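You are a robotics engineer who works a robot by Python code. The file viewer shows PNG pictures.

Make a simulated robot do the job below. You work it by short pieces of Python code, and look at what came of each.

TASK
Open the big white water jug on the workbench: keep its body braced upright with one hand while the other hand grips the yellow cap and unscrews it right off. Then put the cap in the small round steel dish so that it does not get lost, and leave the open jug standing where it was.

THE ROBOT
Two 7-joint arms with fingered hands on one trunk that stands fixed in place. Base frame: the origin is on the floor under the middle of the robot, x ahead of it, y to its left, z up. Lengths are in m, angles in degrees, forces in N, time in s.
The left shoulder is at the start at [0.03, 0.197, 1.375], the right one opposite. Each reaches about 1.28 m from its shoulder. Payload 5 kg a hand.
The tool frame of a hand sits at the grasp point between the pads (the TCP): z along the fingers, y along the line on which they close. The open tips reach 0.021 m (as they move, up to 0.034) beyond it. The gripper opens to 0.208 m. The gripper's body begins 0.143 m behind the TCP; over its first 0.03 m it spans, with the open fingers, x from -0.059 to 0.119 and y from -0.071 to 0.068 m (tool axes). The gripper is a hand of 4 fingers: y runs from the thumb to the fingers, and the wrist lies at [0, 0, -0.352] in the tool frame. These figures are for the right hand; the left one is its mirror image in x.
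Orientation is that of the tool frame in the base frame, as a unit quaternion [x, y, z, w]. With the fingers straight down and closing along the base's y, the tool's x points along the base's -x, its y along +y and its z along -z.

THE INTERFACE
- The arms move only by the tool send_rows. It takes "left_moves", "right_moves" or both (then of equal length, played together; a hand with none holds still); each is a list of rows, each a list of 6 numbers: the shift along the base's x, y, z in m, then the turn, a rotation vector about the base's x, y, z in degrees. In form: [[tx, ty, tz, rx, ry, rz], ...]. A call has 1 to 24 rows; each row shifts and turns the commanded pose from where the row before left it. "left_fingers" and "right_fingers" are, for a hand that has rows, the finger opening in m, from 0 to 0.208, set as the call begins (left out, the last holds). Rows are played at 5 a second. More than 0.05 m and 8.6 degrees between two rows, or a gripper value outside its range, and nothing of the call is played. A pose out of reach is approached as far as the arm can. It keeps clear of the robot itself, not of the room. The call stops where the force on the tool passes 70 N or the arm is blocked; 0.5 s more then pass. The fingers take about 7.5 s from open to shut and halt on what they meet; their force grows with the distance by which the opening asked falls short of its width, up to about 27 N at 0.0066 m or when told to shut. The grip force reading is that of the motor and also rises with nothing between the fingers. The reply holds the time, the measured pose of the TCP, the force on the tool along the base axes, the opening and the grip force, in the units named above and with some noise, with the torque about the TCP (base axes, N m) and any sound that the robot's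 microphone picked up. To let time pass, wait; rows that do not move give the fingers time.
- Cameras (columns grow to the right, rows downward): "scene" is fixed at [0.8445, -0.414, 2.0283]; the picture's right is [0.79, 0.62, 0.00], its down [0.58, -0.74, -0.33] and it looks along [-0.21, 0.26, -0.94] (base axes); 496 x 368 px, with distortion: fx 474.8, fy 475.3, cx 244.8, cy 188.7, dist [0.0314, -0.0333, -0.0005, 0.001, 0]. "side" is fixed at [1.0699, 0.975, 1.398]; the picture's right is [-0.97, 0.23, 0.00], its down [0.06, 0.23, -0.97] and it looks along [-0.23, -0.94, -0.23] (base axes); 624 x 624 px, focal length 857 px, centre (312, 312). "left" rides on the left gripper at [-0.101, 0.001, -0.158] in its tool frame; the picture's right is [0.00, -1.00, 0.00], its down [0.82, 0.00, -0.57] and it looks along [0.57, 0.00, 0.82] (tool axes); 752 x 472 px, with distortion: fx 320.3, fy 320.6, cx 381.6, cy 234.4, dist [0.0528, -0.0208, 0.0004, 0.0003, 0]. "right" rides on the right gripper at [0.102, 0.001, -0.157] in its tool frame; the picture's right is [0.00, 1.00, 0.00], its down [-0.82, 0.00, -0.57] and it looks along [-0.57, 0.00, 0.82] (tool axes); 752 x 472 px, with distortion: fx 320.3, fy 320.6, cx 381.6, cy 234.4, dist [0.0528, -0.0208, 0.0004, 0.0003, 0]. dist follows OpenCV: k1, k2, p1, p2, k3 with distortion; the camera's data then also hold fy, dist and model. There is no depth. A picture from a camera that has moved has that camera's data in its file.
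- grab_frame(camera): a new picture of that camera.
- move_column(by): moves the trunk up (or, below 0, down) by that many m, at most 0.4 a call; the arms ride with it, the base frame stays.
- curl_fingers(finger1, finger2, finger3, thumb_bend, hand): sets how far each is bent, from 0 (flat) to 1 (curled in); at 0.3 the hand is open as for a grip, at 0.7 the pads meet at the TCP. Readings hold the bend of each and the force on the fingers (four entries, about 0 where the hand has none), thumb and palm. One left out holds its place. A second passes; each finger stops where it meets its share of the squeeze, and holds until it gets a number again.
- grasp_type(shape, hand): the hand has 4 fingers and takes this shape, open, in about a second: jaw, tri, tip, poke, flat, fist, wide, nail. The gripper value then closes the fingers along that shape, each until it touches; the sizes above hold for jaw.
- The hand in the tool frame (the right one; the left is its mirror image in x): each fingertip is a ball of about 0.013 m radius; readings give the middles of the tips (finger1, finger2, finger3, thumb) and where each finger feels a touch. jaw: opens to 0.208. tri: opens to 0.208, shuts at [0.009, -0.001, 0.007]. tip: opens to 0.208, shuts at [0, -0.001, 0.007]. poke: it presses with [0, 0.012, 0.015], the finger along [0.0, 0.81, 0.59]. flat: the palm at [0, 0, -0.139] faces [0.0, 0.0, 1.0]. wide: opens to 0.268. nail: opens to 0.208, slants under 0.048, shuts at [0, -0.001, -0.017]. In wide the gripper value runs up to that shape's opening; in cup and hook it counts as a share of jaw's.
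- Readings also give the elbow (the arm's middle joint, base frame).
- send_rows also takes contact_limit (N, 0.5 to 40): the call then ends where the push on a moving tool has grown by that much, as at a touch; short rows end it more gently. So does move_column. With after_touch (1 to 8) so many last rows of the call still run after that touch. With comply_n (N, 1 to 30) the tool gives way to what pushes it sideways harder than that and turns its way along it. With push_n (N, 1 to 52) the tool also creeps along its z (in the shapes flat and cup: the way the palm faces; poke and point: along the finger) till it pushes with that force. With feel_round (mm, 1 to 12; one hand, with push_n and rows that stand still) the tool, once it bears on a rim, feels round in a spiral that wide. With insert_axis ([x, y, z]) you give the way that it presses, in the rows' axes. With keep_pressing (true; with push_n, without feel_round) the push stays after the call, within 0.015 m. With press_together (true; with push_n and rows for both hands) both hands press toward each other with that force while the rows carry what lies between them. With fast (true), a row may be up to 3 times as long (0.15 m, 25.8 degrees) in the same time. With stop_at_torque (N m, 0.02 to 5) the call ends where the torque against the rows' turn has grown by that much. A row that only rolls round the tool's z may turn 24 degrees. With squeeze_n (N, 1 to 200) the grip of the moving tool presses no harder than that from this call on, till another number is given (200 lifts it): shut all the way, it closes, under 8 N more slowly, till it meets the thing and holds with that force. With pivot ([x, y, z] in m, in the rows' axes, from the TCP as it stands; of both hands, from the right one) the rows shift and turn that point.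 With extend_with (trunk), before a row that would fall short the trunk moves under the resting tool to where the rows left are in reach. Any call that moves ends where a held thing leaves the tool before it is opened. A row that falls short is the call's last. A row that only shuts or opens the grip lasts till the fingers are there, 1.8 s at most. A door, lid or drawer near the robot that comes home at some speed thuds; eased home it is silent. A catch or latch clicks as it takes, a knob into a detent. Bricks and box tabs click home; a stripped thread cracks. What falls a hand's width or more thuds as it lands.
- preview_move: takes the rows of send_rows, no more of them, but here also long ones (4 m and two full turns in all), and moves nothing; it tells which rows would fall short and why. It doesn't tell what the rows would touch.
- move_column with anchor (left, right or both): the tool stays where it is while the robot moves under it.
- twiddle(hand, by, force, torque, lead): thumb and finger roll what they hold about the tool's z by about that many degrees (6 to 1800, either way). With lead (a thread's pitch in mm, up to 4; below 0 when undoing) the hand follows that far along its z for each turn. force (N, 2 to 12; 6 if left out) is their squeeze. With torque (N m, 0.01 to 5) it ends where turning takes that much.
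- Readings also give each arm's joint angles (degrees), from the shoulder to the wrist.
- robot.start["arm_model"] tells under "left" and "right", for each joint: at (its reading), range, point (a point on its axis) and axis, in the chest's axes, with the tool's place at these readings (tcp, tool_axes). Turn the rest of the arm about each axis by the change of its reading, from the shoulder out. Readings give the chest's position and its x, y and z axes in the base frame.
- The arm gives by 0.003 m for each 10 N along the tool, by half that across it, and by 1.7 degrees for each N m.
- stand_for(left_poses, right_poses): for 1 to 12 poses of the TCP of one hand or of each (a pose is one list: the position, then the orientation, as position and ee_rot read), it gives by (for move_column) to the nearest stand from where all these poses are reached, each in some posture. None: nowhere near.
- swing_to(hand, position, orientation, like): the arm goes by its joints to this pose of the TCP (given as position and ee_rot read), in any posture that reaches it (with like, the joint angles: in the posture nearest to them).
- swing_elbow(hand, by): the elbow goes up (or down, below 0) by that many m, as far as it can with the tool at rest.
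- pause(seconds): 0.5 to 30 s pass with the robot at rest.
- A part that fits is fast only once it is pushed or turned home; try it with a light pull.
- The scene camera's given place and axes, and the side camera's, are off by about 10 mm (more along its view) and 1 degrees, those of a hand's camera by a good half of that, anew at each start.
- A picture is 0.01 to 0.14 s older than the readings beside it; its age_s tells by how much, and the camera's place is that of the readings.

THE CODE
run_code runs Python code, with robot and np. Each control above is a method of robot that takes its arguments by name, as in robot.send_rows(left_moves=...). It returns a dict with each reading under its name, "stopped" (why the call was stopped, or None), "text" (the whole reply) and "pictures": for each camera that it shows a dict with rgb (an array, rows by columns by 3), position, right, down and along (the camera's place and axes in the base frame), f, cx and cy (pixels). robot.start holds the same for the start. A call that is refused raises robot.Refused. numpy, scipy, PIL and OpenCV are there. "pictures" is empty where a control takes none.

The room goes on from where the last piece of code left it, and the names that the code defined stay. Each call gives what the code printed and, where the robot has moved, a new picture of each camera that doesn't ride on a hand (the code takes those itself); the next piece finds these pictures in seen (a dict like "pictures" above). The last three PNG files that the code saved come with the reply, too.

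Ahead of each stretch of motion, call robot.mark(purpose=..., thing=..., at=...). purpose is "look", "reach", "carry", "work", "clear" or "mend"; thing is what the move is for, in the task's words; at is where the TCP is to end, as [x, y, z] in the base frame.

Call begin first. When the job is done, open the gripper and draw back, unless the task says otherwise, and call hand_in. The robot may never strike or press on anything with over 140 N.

Request:
begin()

```text
The code runs in /workdir/runs/start0.
time: 0.0
left_position: [0.6513, 0.0483, 1.3151]
left_ee_rot: [0.0, 1.0, 0.001, -0.001]
left_ft_force: [0.3, 0.5, 0.1]
left_moment: [0.0, 0.0, -0.02]
left_width: 0.2078
left_finger_force: 0.0
left_shape: jaw
left_bend: [0.3, 0.3, 0.3, 0.3]
left_finger forces: [0.1, 0.0, 0.1, 0.0, 0.0, 0.0]
left_fingertips: [[-0.0372, 0.1173, 0.0075], [0.0008, 0.1164, 0.0081], [0.0364, 0.1164, 0.0078], [-0.0001, -0.1198, 0.0063]]
left_joint angles: [-22.0, 26.9, -1.0, 92.5, -19.6, 69.2, 119.5]
left_elbow: [0.2656, 0.2476, 1.7889]
right_position: [0.5779, -0.5237, 1.3362]
right_ee_rot: [0.0, 1.0, 0.001, -0.001]
right_ft_force: [0.3, -0.6, 0.0]
right_moment: [-0.01, 0.05, 0.01]
right_width: 0.2079
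right_finger_force: 0.0
right_shape: jaw
right_bend: [0.3, 0.3, 0.3, 0.3]
right_finger forces: [0.1, 0.0, 0.1, 0.0, 0.1, 0.0]
right_fingertips: [[0.037, 0.1164, 0.0082], [-0.0006, 0.1165, 0.0095], [-0.0368, 0.1153, 0.0089], [0.0005, -0.1191, 0.0055]]
right_joint angles: [26.4, 11.5, 7.9, 90.7, -21.5, 72.3, -103.2]
right_elbow: [0.1527, -0.4089, 1.7905]
trunk travel left (down, up): [-0.227, 0.263]
chest position: [0.0052, -0.0023, 1.3744]
chest axes: [[1.0, 0.0, -0.0035], [0.0, 1.0, 0.0014], [0.0035, -0.0014, 1.0]]
at 0 s; pictures: scene, side
```

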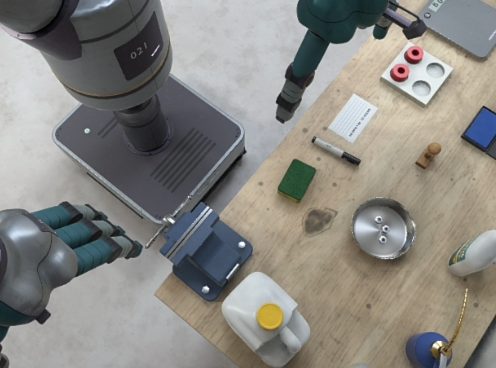

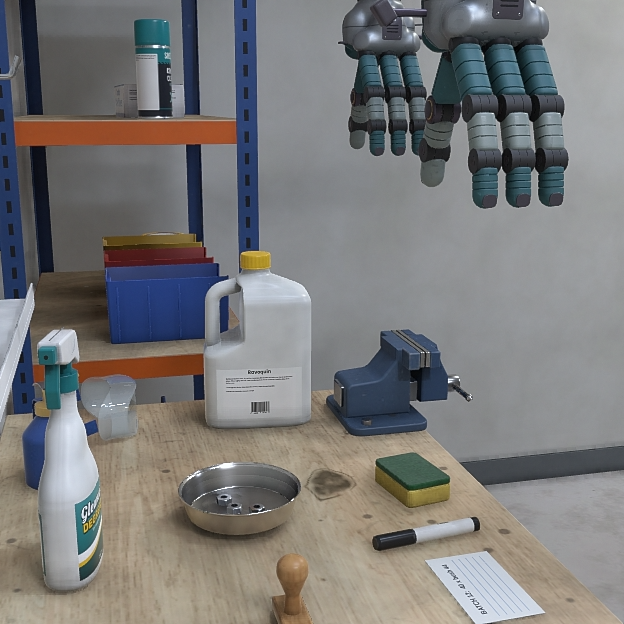

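```python
import numpy as np, cv2, json
from PIL import Image
print(robot.start.keys())
print(robot.start['arm_model'])
for k,v in robot.start['pictures'].items():
    print(k,{a:b for a,b in v.items() if a!='rgb'})
P={}
for c in ['scene','side','left','right']:
    r=robot.grab_frame(camera=c)
    P[c]=r['pictures'][c]
    print(c,{a:b for a,b in P[c].items() if a!='rgb'})
def sv(p,name,box=None,s=1):
    im=Image.fromarray(np.asarray(p['rgb']).astype(np.uint8))
    if box: im=im.crop(box)
    im=im.resize((int(im.width*s),int(im.height*s)),Image.LANCZOS)
    im.save(name)
sv(P['scene'],'scene0.png',s=3)
sv(P['left'],'left0.png',s=2)
sv(P['right'],'right0.png',s=2)
```

```text
dict_keys(['stopped', 'text', 'time', 'left_position', 'left_ee_rot', 'left_ft_force', 'left_moment', 'left_width', 'left_finger_force', 'left_shape', 'left_bend', 'left_finger forces', 'left_fingertips', 'left_joint angles', 'left_elbow', 'right_position', 'right_ee_rot', 'right_ft_force', 'right_moment', 'right_width', 'right_finger_force', 'right_shape', 'right_bend', 'right_finger forces', 'right_fingertips', 'right_joint angles', 'right_elbow', 'trunk travel left (down, up)', 'chest position', 'chest axes', 'pictures', 'arm_model'])
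{'left': {'at': [-22.02, 26.89, -0.97, 92.45, -19.58, 69.16, 119.5], 'range': [[-129.0, 129.0], [-84.0, 118.0], [-147.0, 147.0], [2.0, 147.0], [-164.0, 164.0], [-115.0, 115.0], [-172.0, 172.0]], 'point': [[0.0258, 0.1375, -0.1656], [0.0252, 0.1988, 0.0015], [0.085, 0.22, 0.1303], [0.2603, 0.2499, 0.4173], [0.395, 0.1903, 0.4059], [0.6399, 0.0519, 0.3008], [0.6403, 0.0518, 0.2308]], 'axis': [[-0.0032, 0.3442, 0.9389], [0.376, 0.8704, -0.3178], [-0.4161, -0.1478, -0.8972], [0.362, 0.8782, -0.3126], [-0.8156, 0.4607, 0.3501], [0.4923, 0.8704, 0.0014], [-0.006, 0.0018, 1.0]], 'slides': [False, False, False, False, False, False, False], 'tcp': [0.642, 0.0513, -0.0514], 'tool_axes': [[-1.0, -0.0001, -0.006], [-0.0001, 1.0, -0.0018], [0.006, -0.0018, -1.0]]}, 'right': {'at': [26.44, 11.45, 7.89, 90.75, -21.54, 72.26, -103.21], 'range': [[-129.0, 129.0], [-84.0, 118.0], [-147.0, 147.0], [2.0, 147.0], [-164.0, 164.0], [-115.0, 115.0], [-172.0, 172.0]], 'point': [[0.0258, -0.1342, -0.1652], [0.0252, -0.195, 0.0021], [0.0503, -0.255, 0.13], [0.149, -0.4045, 0.4162], [0.2883, -0.4535, 0.4122], [0.5673, -0.5189, 0.3225], [0.5677, -0.5191, 0.2525]], 'axis': [[0.0032, 0.3416, -0.9399], [0.4442, 0.8416, 0.3074], [0.1747, -0.4179, 0.8915], [0.3193, 0.8806, 0.3502], [0.9291, -0.218, -0.2989], [0.2284, 0.9736, -0.0003], [0.006, -0.0017, -1.0]], 'slides': [False, False, False, False, False, False, False], 'tcp': [0.5694, -0.5195, -0.0297], 'tool_axes': [[-1.0, -0.0002, -0.006], [-0.0002, 1.0, -0.0017], [0.006, -0.0017, -1.0]]}}
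scene {'position': array([ 0.8445, -0.414 ,  2.0283]), 'right': array([0.7883, 0.6153, 0.    ]), 'down': array([ 0.5801, -0.7432, -0.3333]), 'along': array([-0.2051,  0.2627, -0.9428]), 'f': 474.8, 'cx': 244.8, 'cy': 188.7, 'fy': 475.3, 'dist': array([ 0.0314, -0.0333, -0.0005,  0.001 ,  0.    ]), 'model': 'radial', 'age_s': 0.014}
right {'position': array([ 0.4782, -0.5223,  1.4937]), 'right': array([3.6e-03, 1.0e+00, 6.0e-04]), 'down': array([ 0.8207, -0.0033,  0.5713]), 'along': array([ 0.5713, -0.0016, -0.8208]), 'f': 320.3, 'cx': 381.6, 'cy': 234.4, 'fy': 320.6, 'dist': array([ 0.0528, -0.0208,  0.0004,  0.0003,  0.    ]), 'model': 'radial', 'age_s': 0.021}
left {'position': array([0.7523, 0.0479, 1.4726]), 'right': array([ 0.0039, -1.    , -0.0025]), 'down': array([-0.8199, -0.0046,  0.5725]), 'along': array([-5.725e-01, -1.000e-04, -8.199e-01]), 'f': 320.3, 'cx': 381.6, 'cy': 234.4, 'fy': 320.6, 'dist': array([ 0.0528, -0.0208,  0.0004,  0.0003,  0.    ]), 'model': 'radial', 'age_s': 0.02}
side {'position': array([1.0699, 0.975 , 1.398 ]), 'right': array([-0.9722,  0.2342,  0.    ]), 'down': array([ 0.055 ,  0.2284, -0.972 ]), 'along': array([-0.2276, -0.945 , -0.2349]), 'f': 857.2, 'cx': 312.0, 'cy': 312.0, 'age_s': 0.031}
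scene {'position': array([ 0.8445, -0.414 ,  2.0283]), 'right': array([0.7883, 0.6153, 0.    ]), 'down': array([ 0.5801, -0.7432, -0.3333]), 'along': array([-0.2051,  0.2627, -0.9428]), 'f': 474.8, 'cx': 244.8, 'cy': 188.7, 'fy': 475.3, 'dist': array([ 0.0314, -0.0333, -0.0005,  0.001 ,  0.    ]), 'model': 'radial', 'age_s': 0.014}
side {'position': array([1.0699, 0.975 , 1.398 ]), 'right': array([-0.9722,  0.2342,  0.    ]), 'down': array([ 0.055 ,  0.2284, -0.972 ]), 'along': array([-0.2276, -0.945 , -0.2349]), 'f': 857.2, 'cx': 312.0, 'cy': 312.0, 'age_s': 0.031}
left {'position': array([0.7523, 0.0479, 1.4726]), 'right': array([ 0.0039, -1.    , -0.0025]), 'down': array([-0.8199, -0.0046,  0.5725]), 'along': array([-5.725e-01, -1.000e-04, -8.199e-01]), 'f': 320.3, 'cx': 381.6, 'cy': 234.4, 'fy': 320.6, 'dist': array([ 0.0528, -0.0208,  0.0004,  0.0003,  0.    ]), 'model': 'radial', 'age_s': 0.02}
right {'position': array([ 0.4782, -0.5223,  1.4937]), 'right': array([3.6e-03, 1.0e+00, 6.0e-04]), 'down': array([ 0.8207, -0.0033,  0.5713]), 'along': array([ 0.5713, -0.0016, -0.8208]), 'f': 320.3, 'cx': 381.6, 'cy': 234.4, 'fy': 320.6, 'dist': array([ 0.0528, -0.0208,  0.0004,  0.0003,  0.    ]), 'model': 'radial', 'age_s': 0.021}
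at 0 s; pictures: scene0.png, left0.png, right0.png
```

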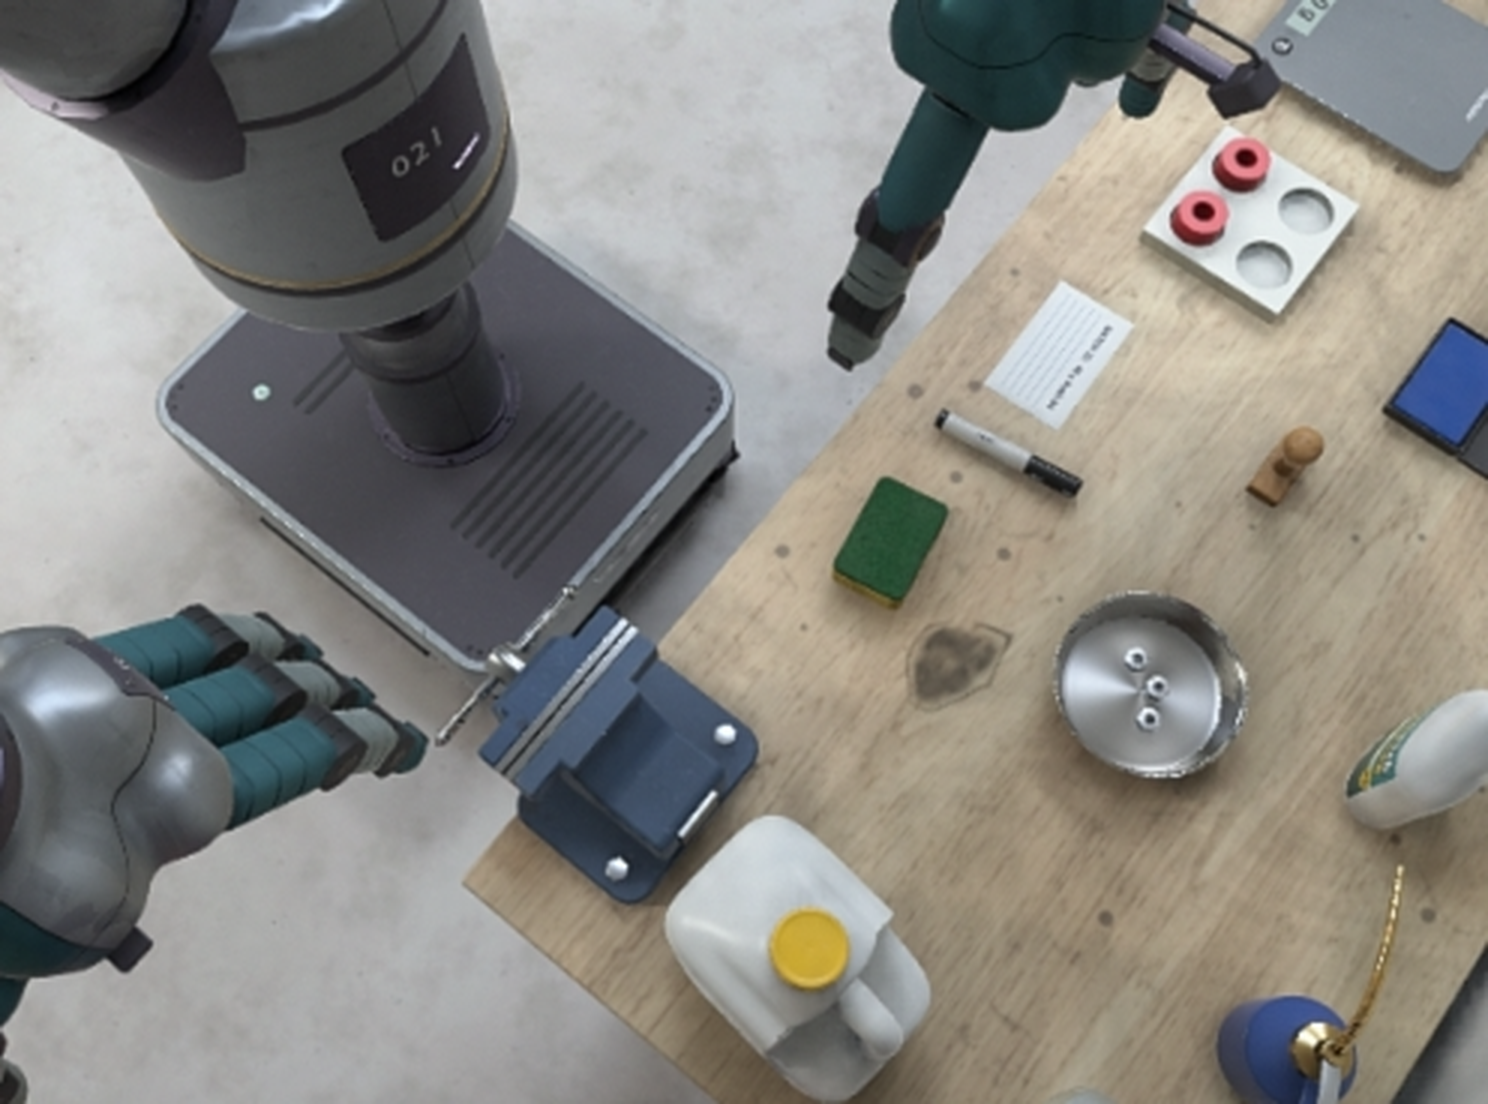

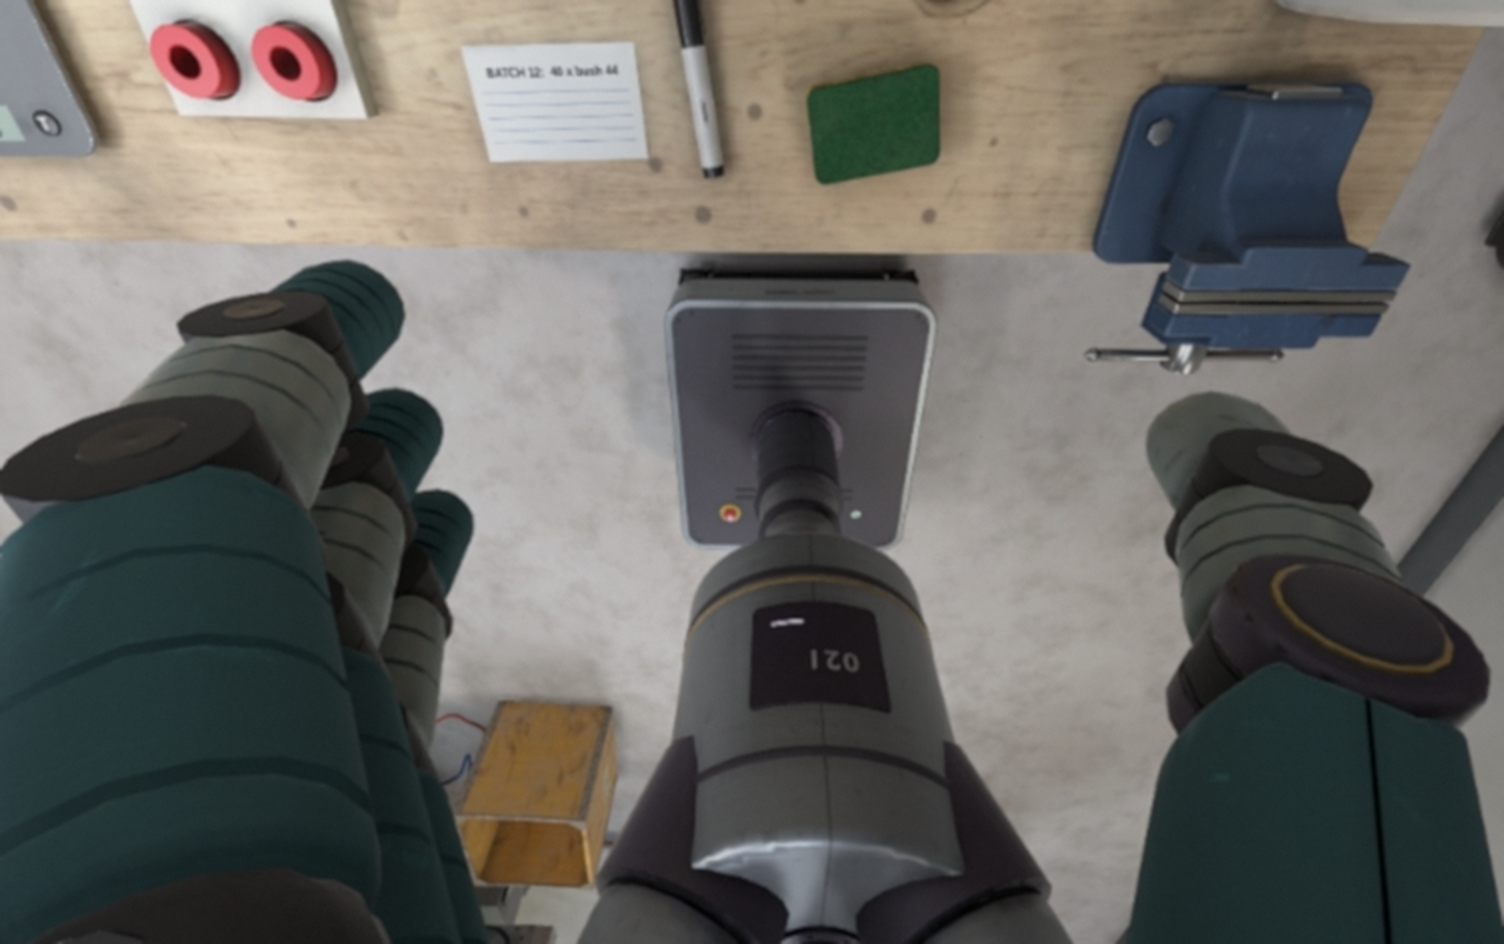

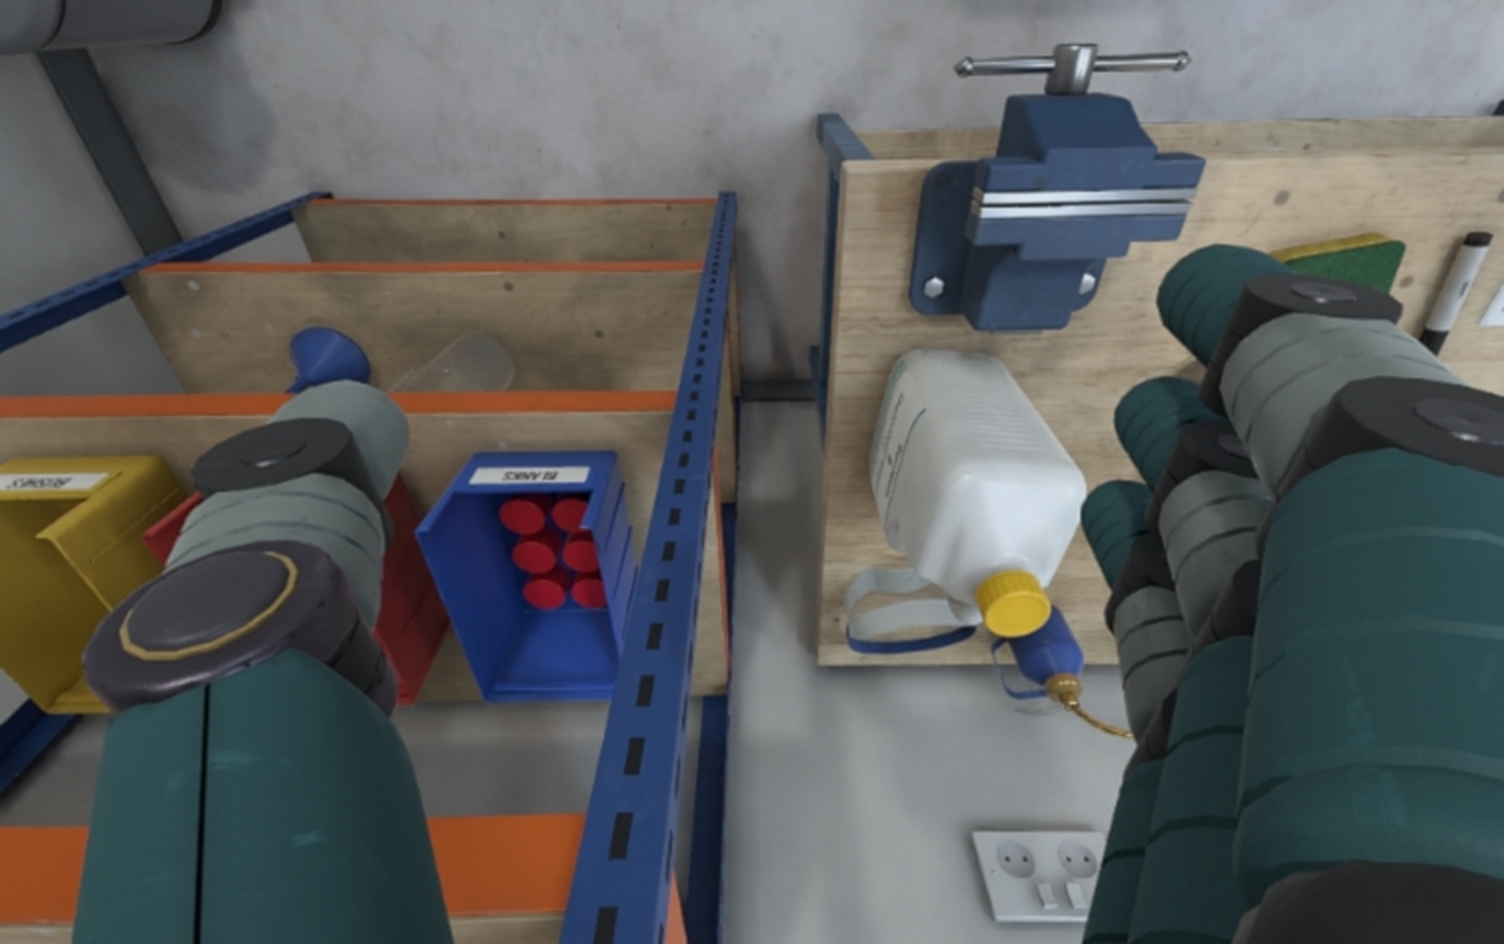

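```python
from scipy.spatial.transform import Rotation as R
def K(p): return np.array([[p['f'],0,p['cx']],[0,p.get('fy',p['f']),p['cy']],[0,0,1.]])
def D(p): return np.array(p.get('dist',np.zeros(5)),float)
def Rm(p): return np.stack([p['right'],p['down'],p['along']],1)
def ray(p,u,v):
    n=cv2.undistortPoints(np.array([[[u,v]]],float),K(p),D(p))[0,0]
    d=Rm(p)@np.array([n[0],n[1],1]); return np.array(p['position'],float),d/np.linalg.norm(d)
def proj(p,X):
    X=np.atleast_2d(X).astype(float); c=(X-p['position'])@Rm(p)
    return cv2.projectPoints(c,np.zeros(3),np.zeros(3),K(p),D(p))[0][:,0]
def onz(p,u,v,z):
    o,d=ray(p,u,v); return o+d*(z-o[2])/d[2]
def tri(obs):
    A=np.zeros((3,3));b=np.zeros(3);rs=[]
    for p,u,v in obs:
        o,d=ray(p,u,v);M=np.eye(3)-np.outer(d,d);A+=M;b+=M@o;rs.append((o,M))
    X=np.linalg.solve(A,b); return X,[round(float(np.linalg.norm(M@(X-o))),4) for o,M in rs]
from PIL import ImageDraw
def svg(p,name,box,s,step=10,pts=None):
    im=Image.fromarray(np.asarray(p['rgb']).astype(np.uint8)).crop(box)
    im=im.resize((int(im.width*s),int(im.height*s)),Image.BICUBIC)
    d=ImageDraw.Draw(im)
    for u in range((box[0]//step+1)*step,box[2],step):
        x=(u-box[0]+.5)*s; d.line([(x,0),(x,8)],fill='red'); d.text((x-8,10),str(u),fill='red')
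        for v in range((box[1]//step+1)*step,box[3],step):
            y=(v-box[1]+.5)*s; d.ellipse([x-1,y-1,x+1,y+1],fill='red')
    for v in range((box[1]//step+1)*step,box[3],step):
        y=(v-box[1]+.5)*s; d.line([(0,y),(8,y)],fill='red'); d.text((10,y-5),str(v),fill='red')
    if pts is not None:
        for u,v in proj(p,pts):
            x=(u-box[0]+.5)*s;y=(v-box[1]+.5)*s; d.ellipse([x-2,y-2,x+2,y+2],fill='lime')
    im.save(name)
svg(P['scene'],'a.png',(200,250,330,368),8)
svg(P['side'],'b.png',(170,230,350,450),5)
svg(P['right'],'c.png',(400,150,570,350),5)
```

```text
at 0 s; pictures: a.png, b.png, c.png
```

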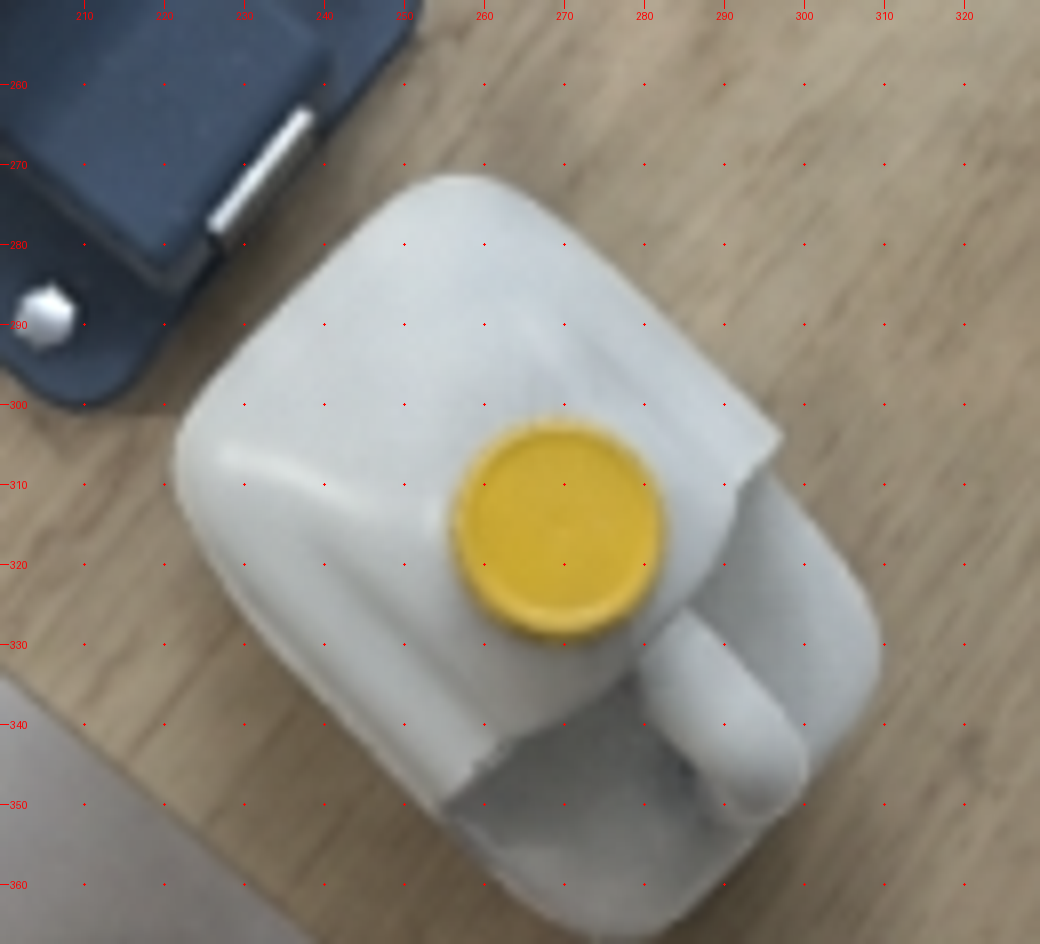

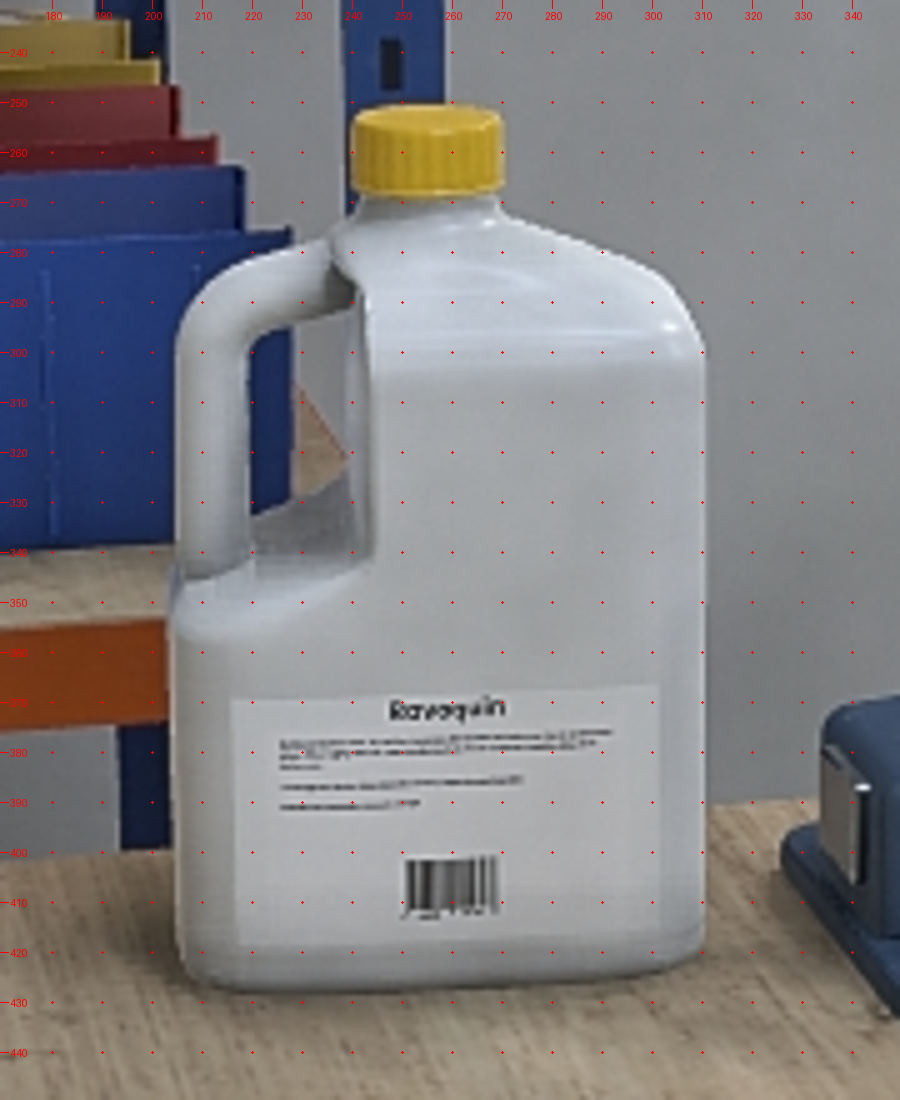

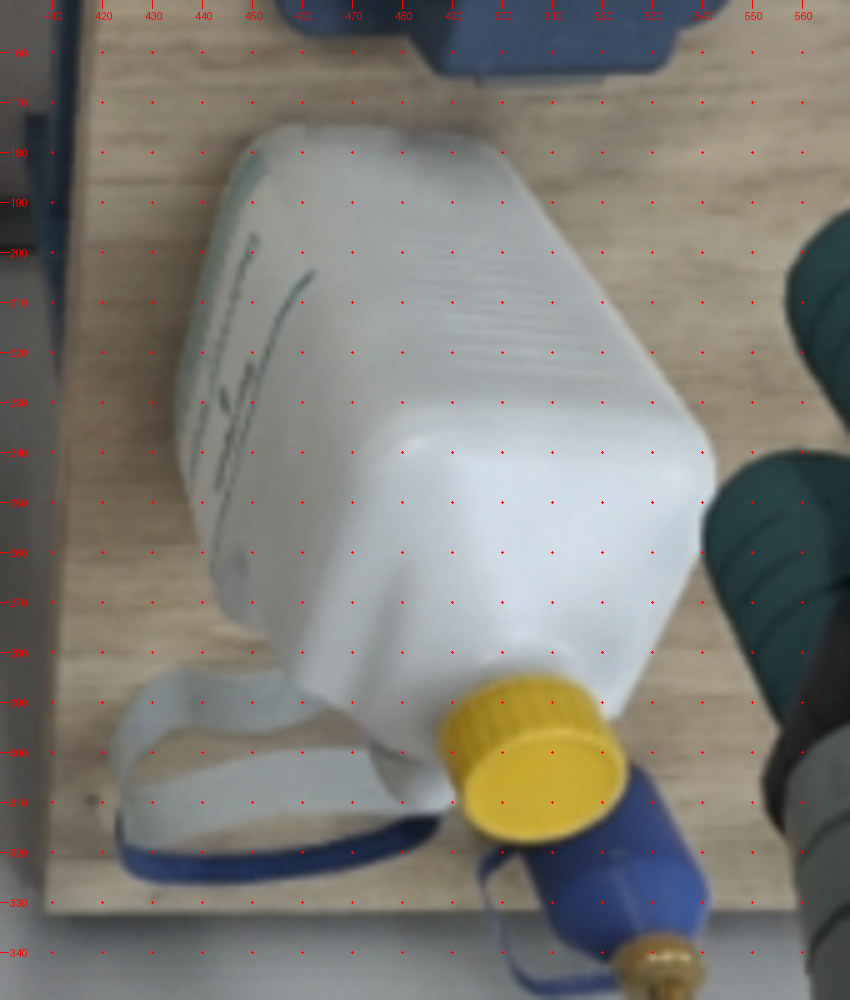

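```python
svg(P['scene'],'a.png',(135,80,430,310),5)
svg(P['side'],'b.png',(160,310,560,624),3.5,step=20)
svg(P['right'],'c.png',(330,10,752,200),3.5,step=20)
```

```text
at 0 s; pictures: a.png, b.png, c.png
```

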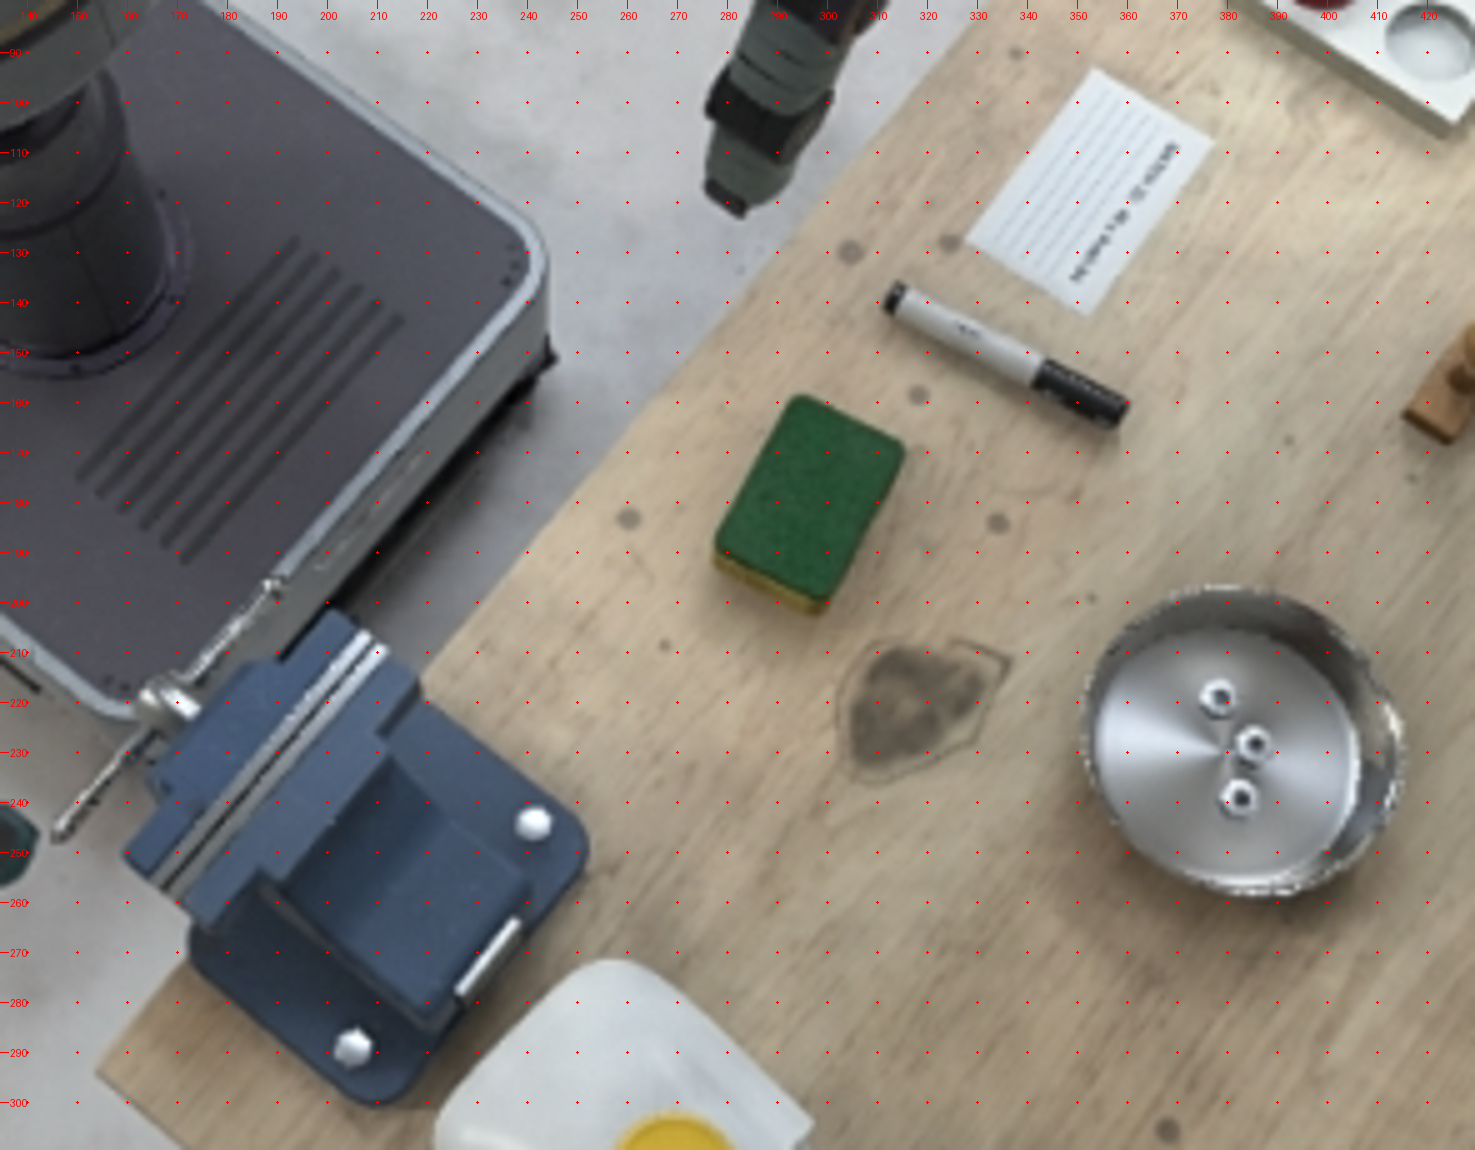

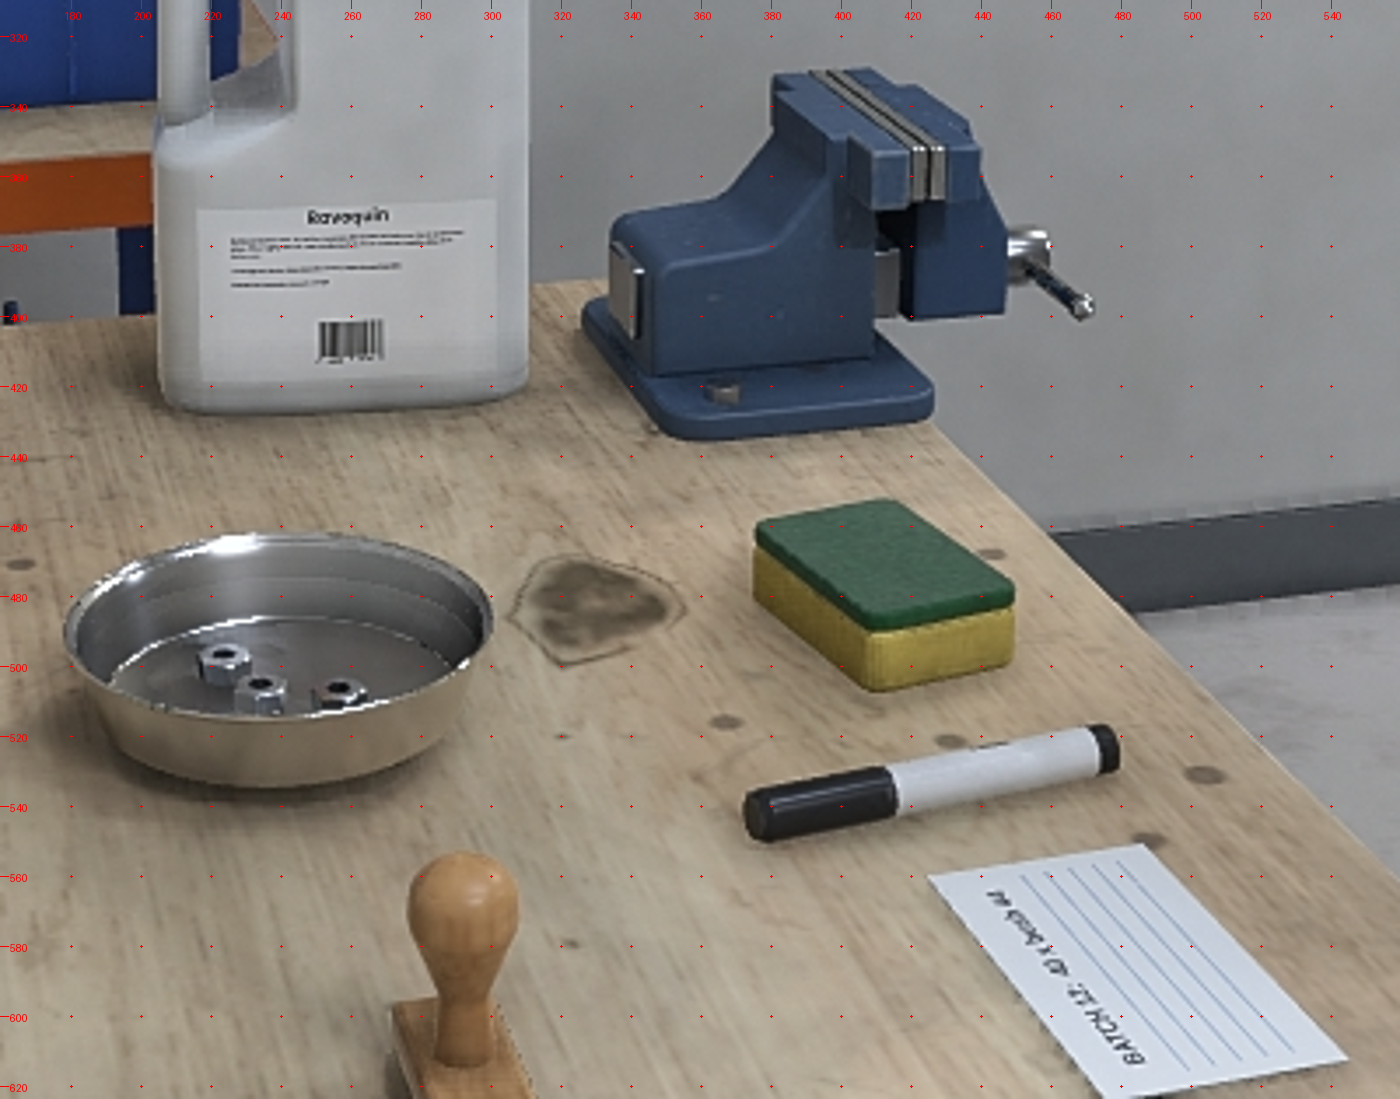

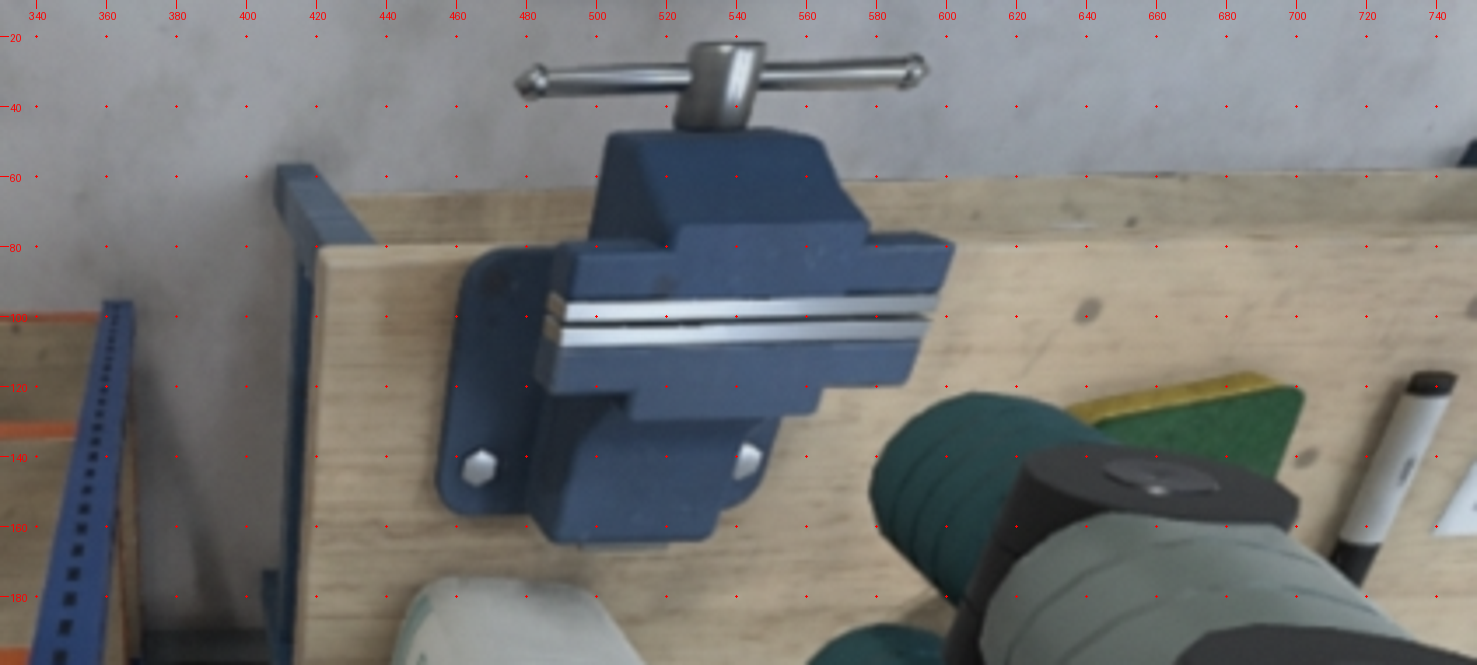

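```python
svg(P['left'],'a2.png',(210,0,752,200),3,step=20)
svg(P['side'],'b2.png',(0,0,624,624),2,step=40)
```

```text
at 0 s; pictures: a2.png, b2.png
```

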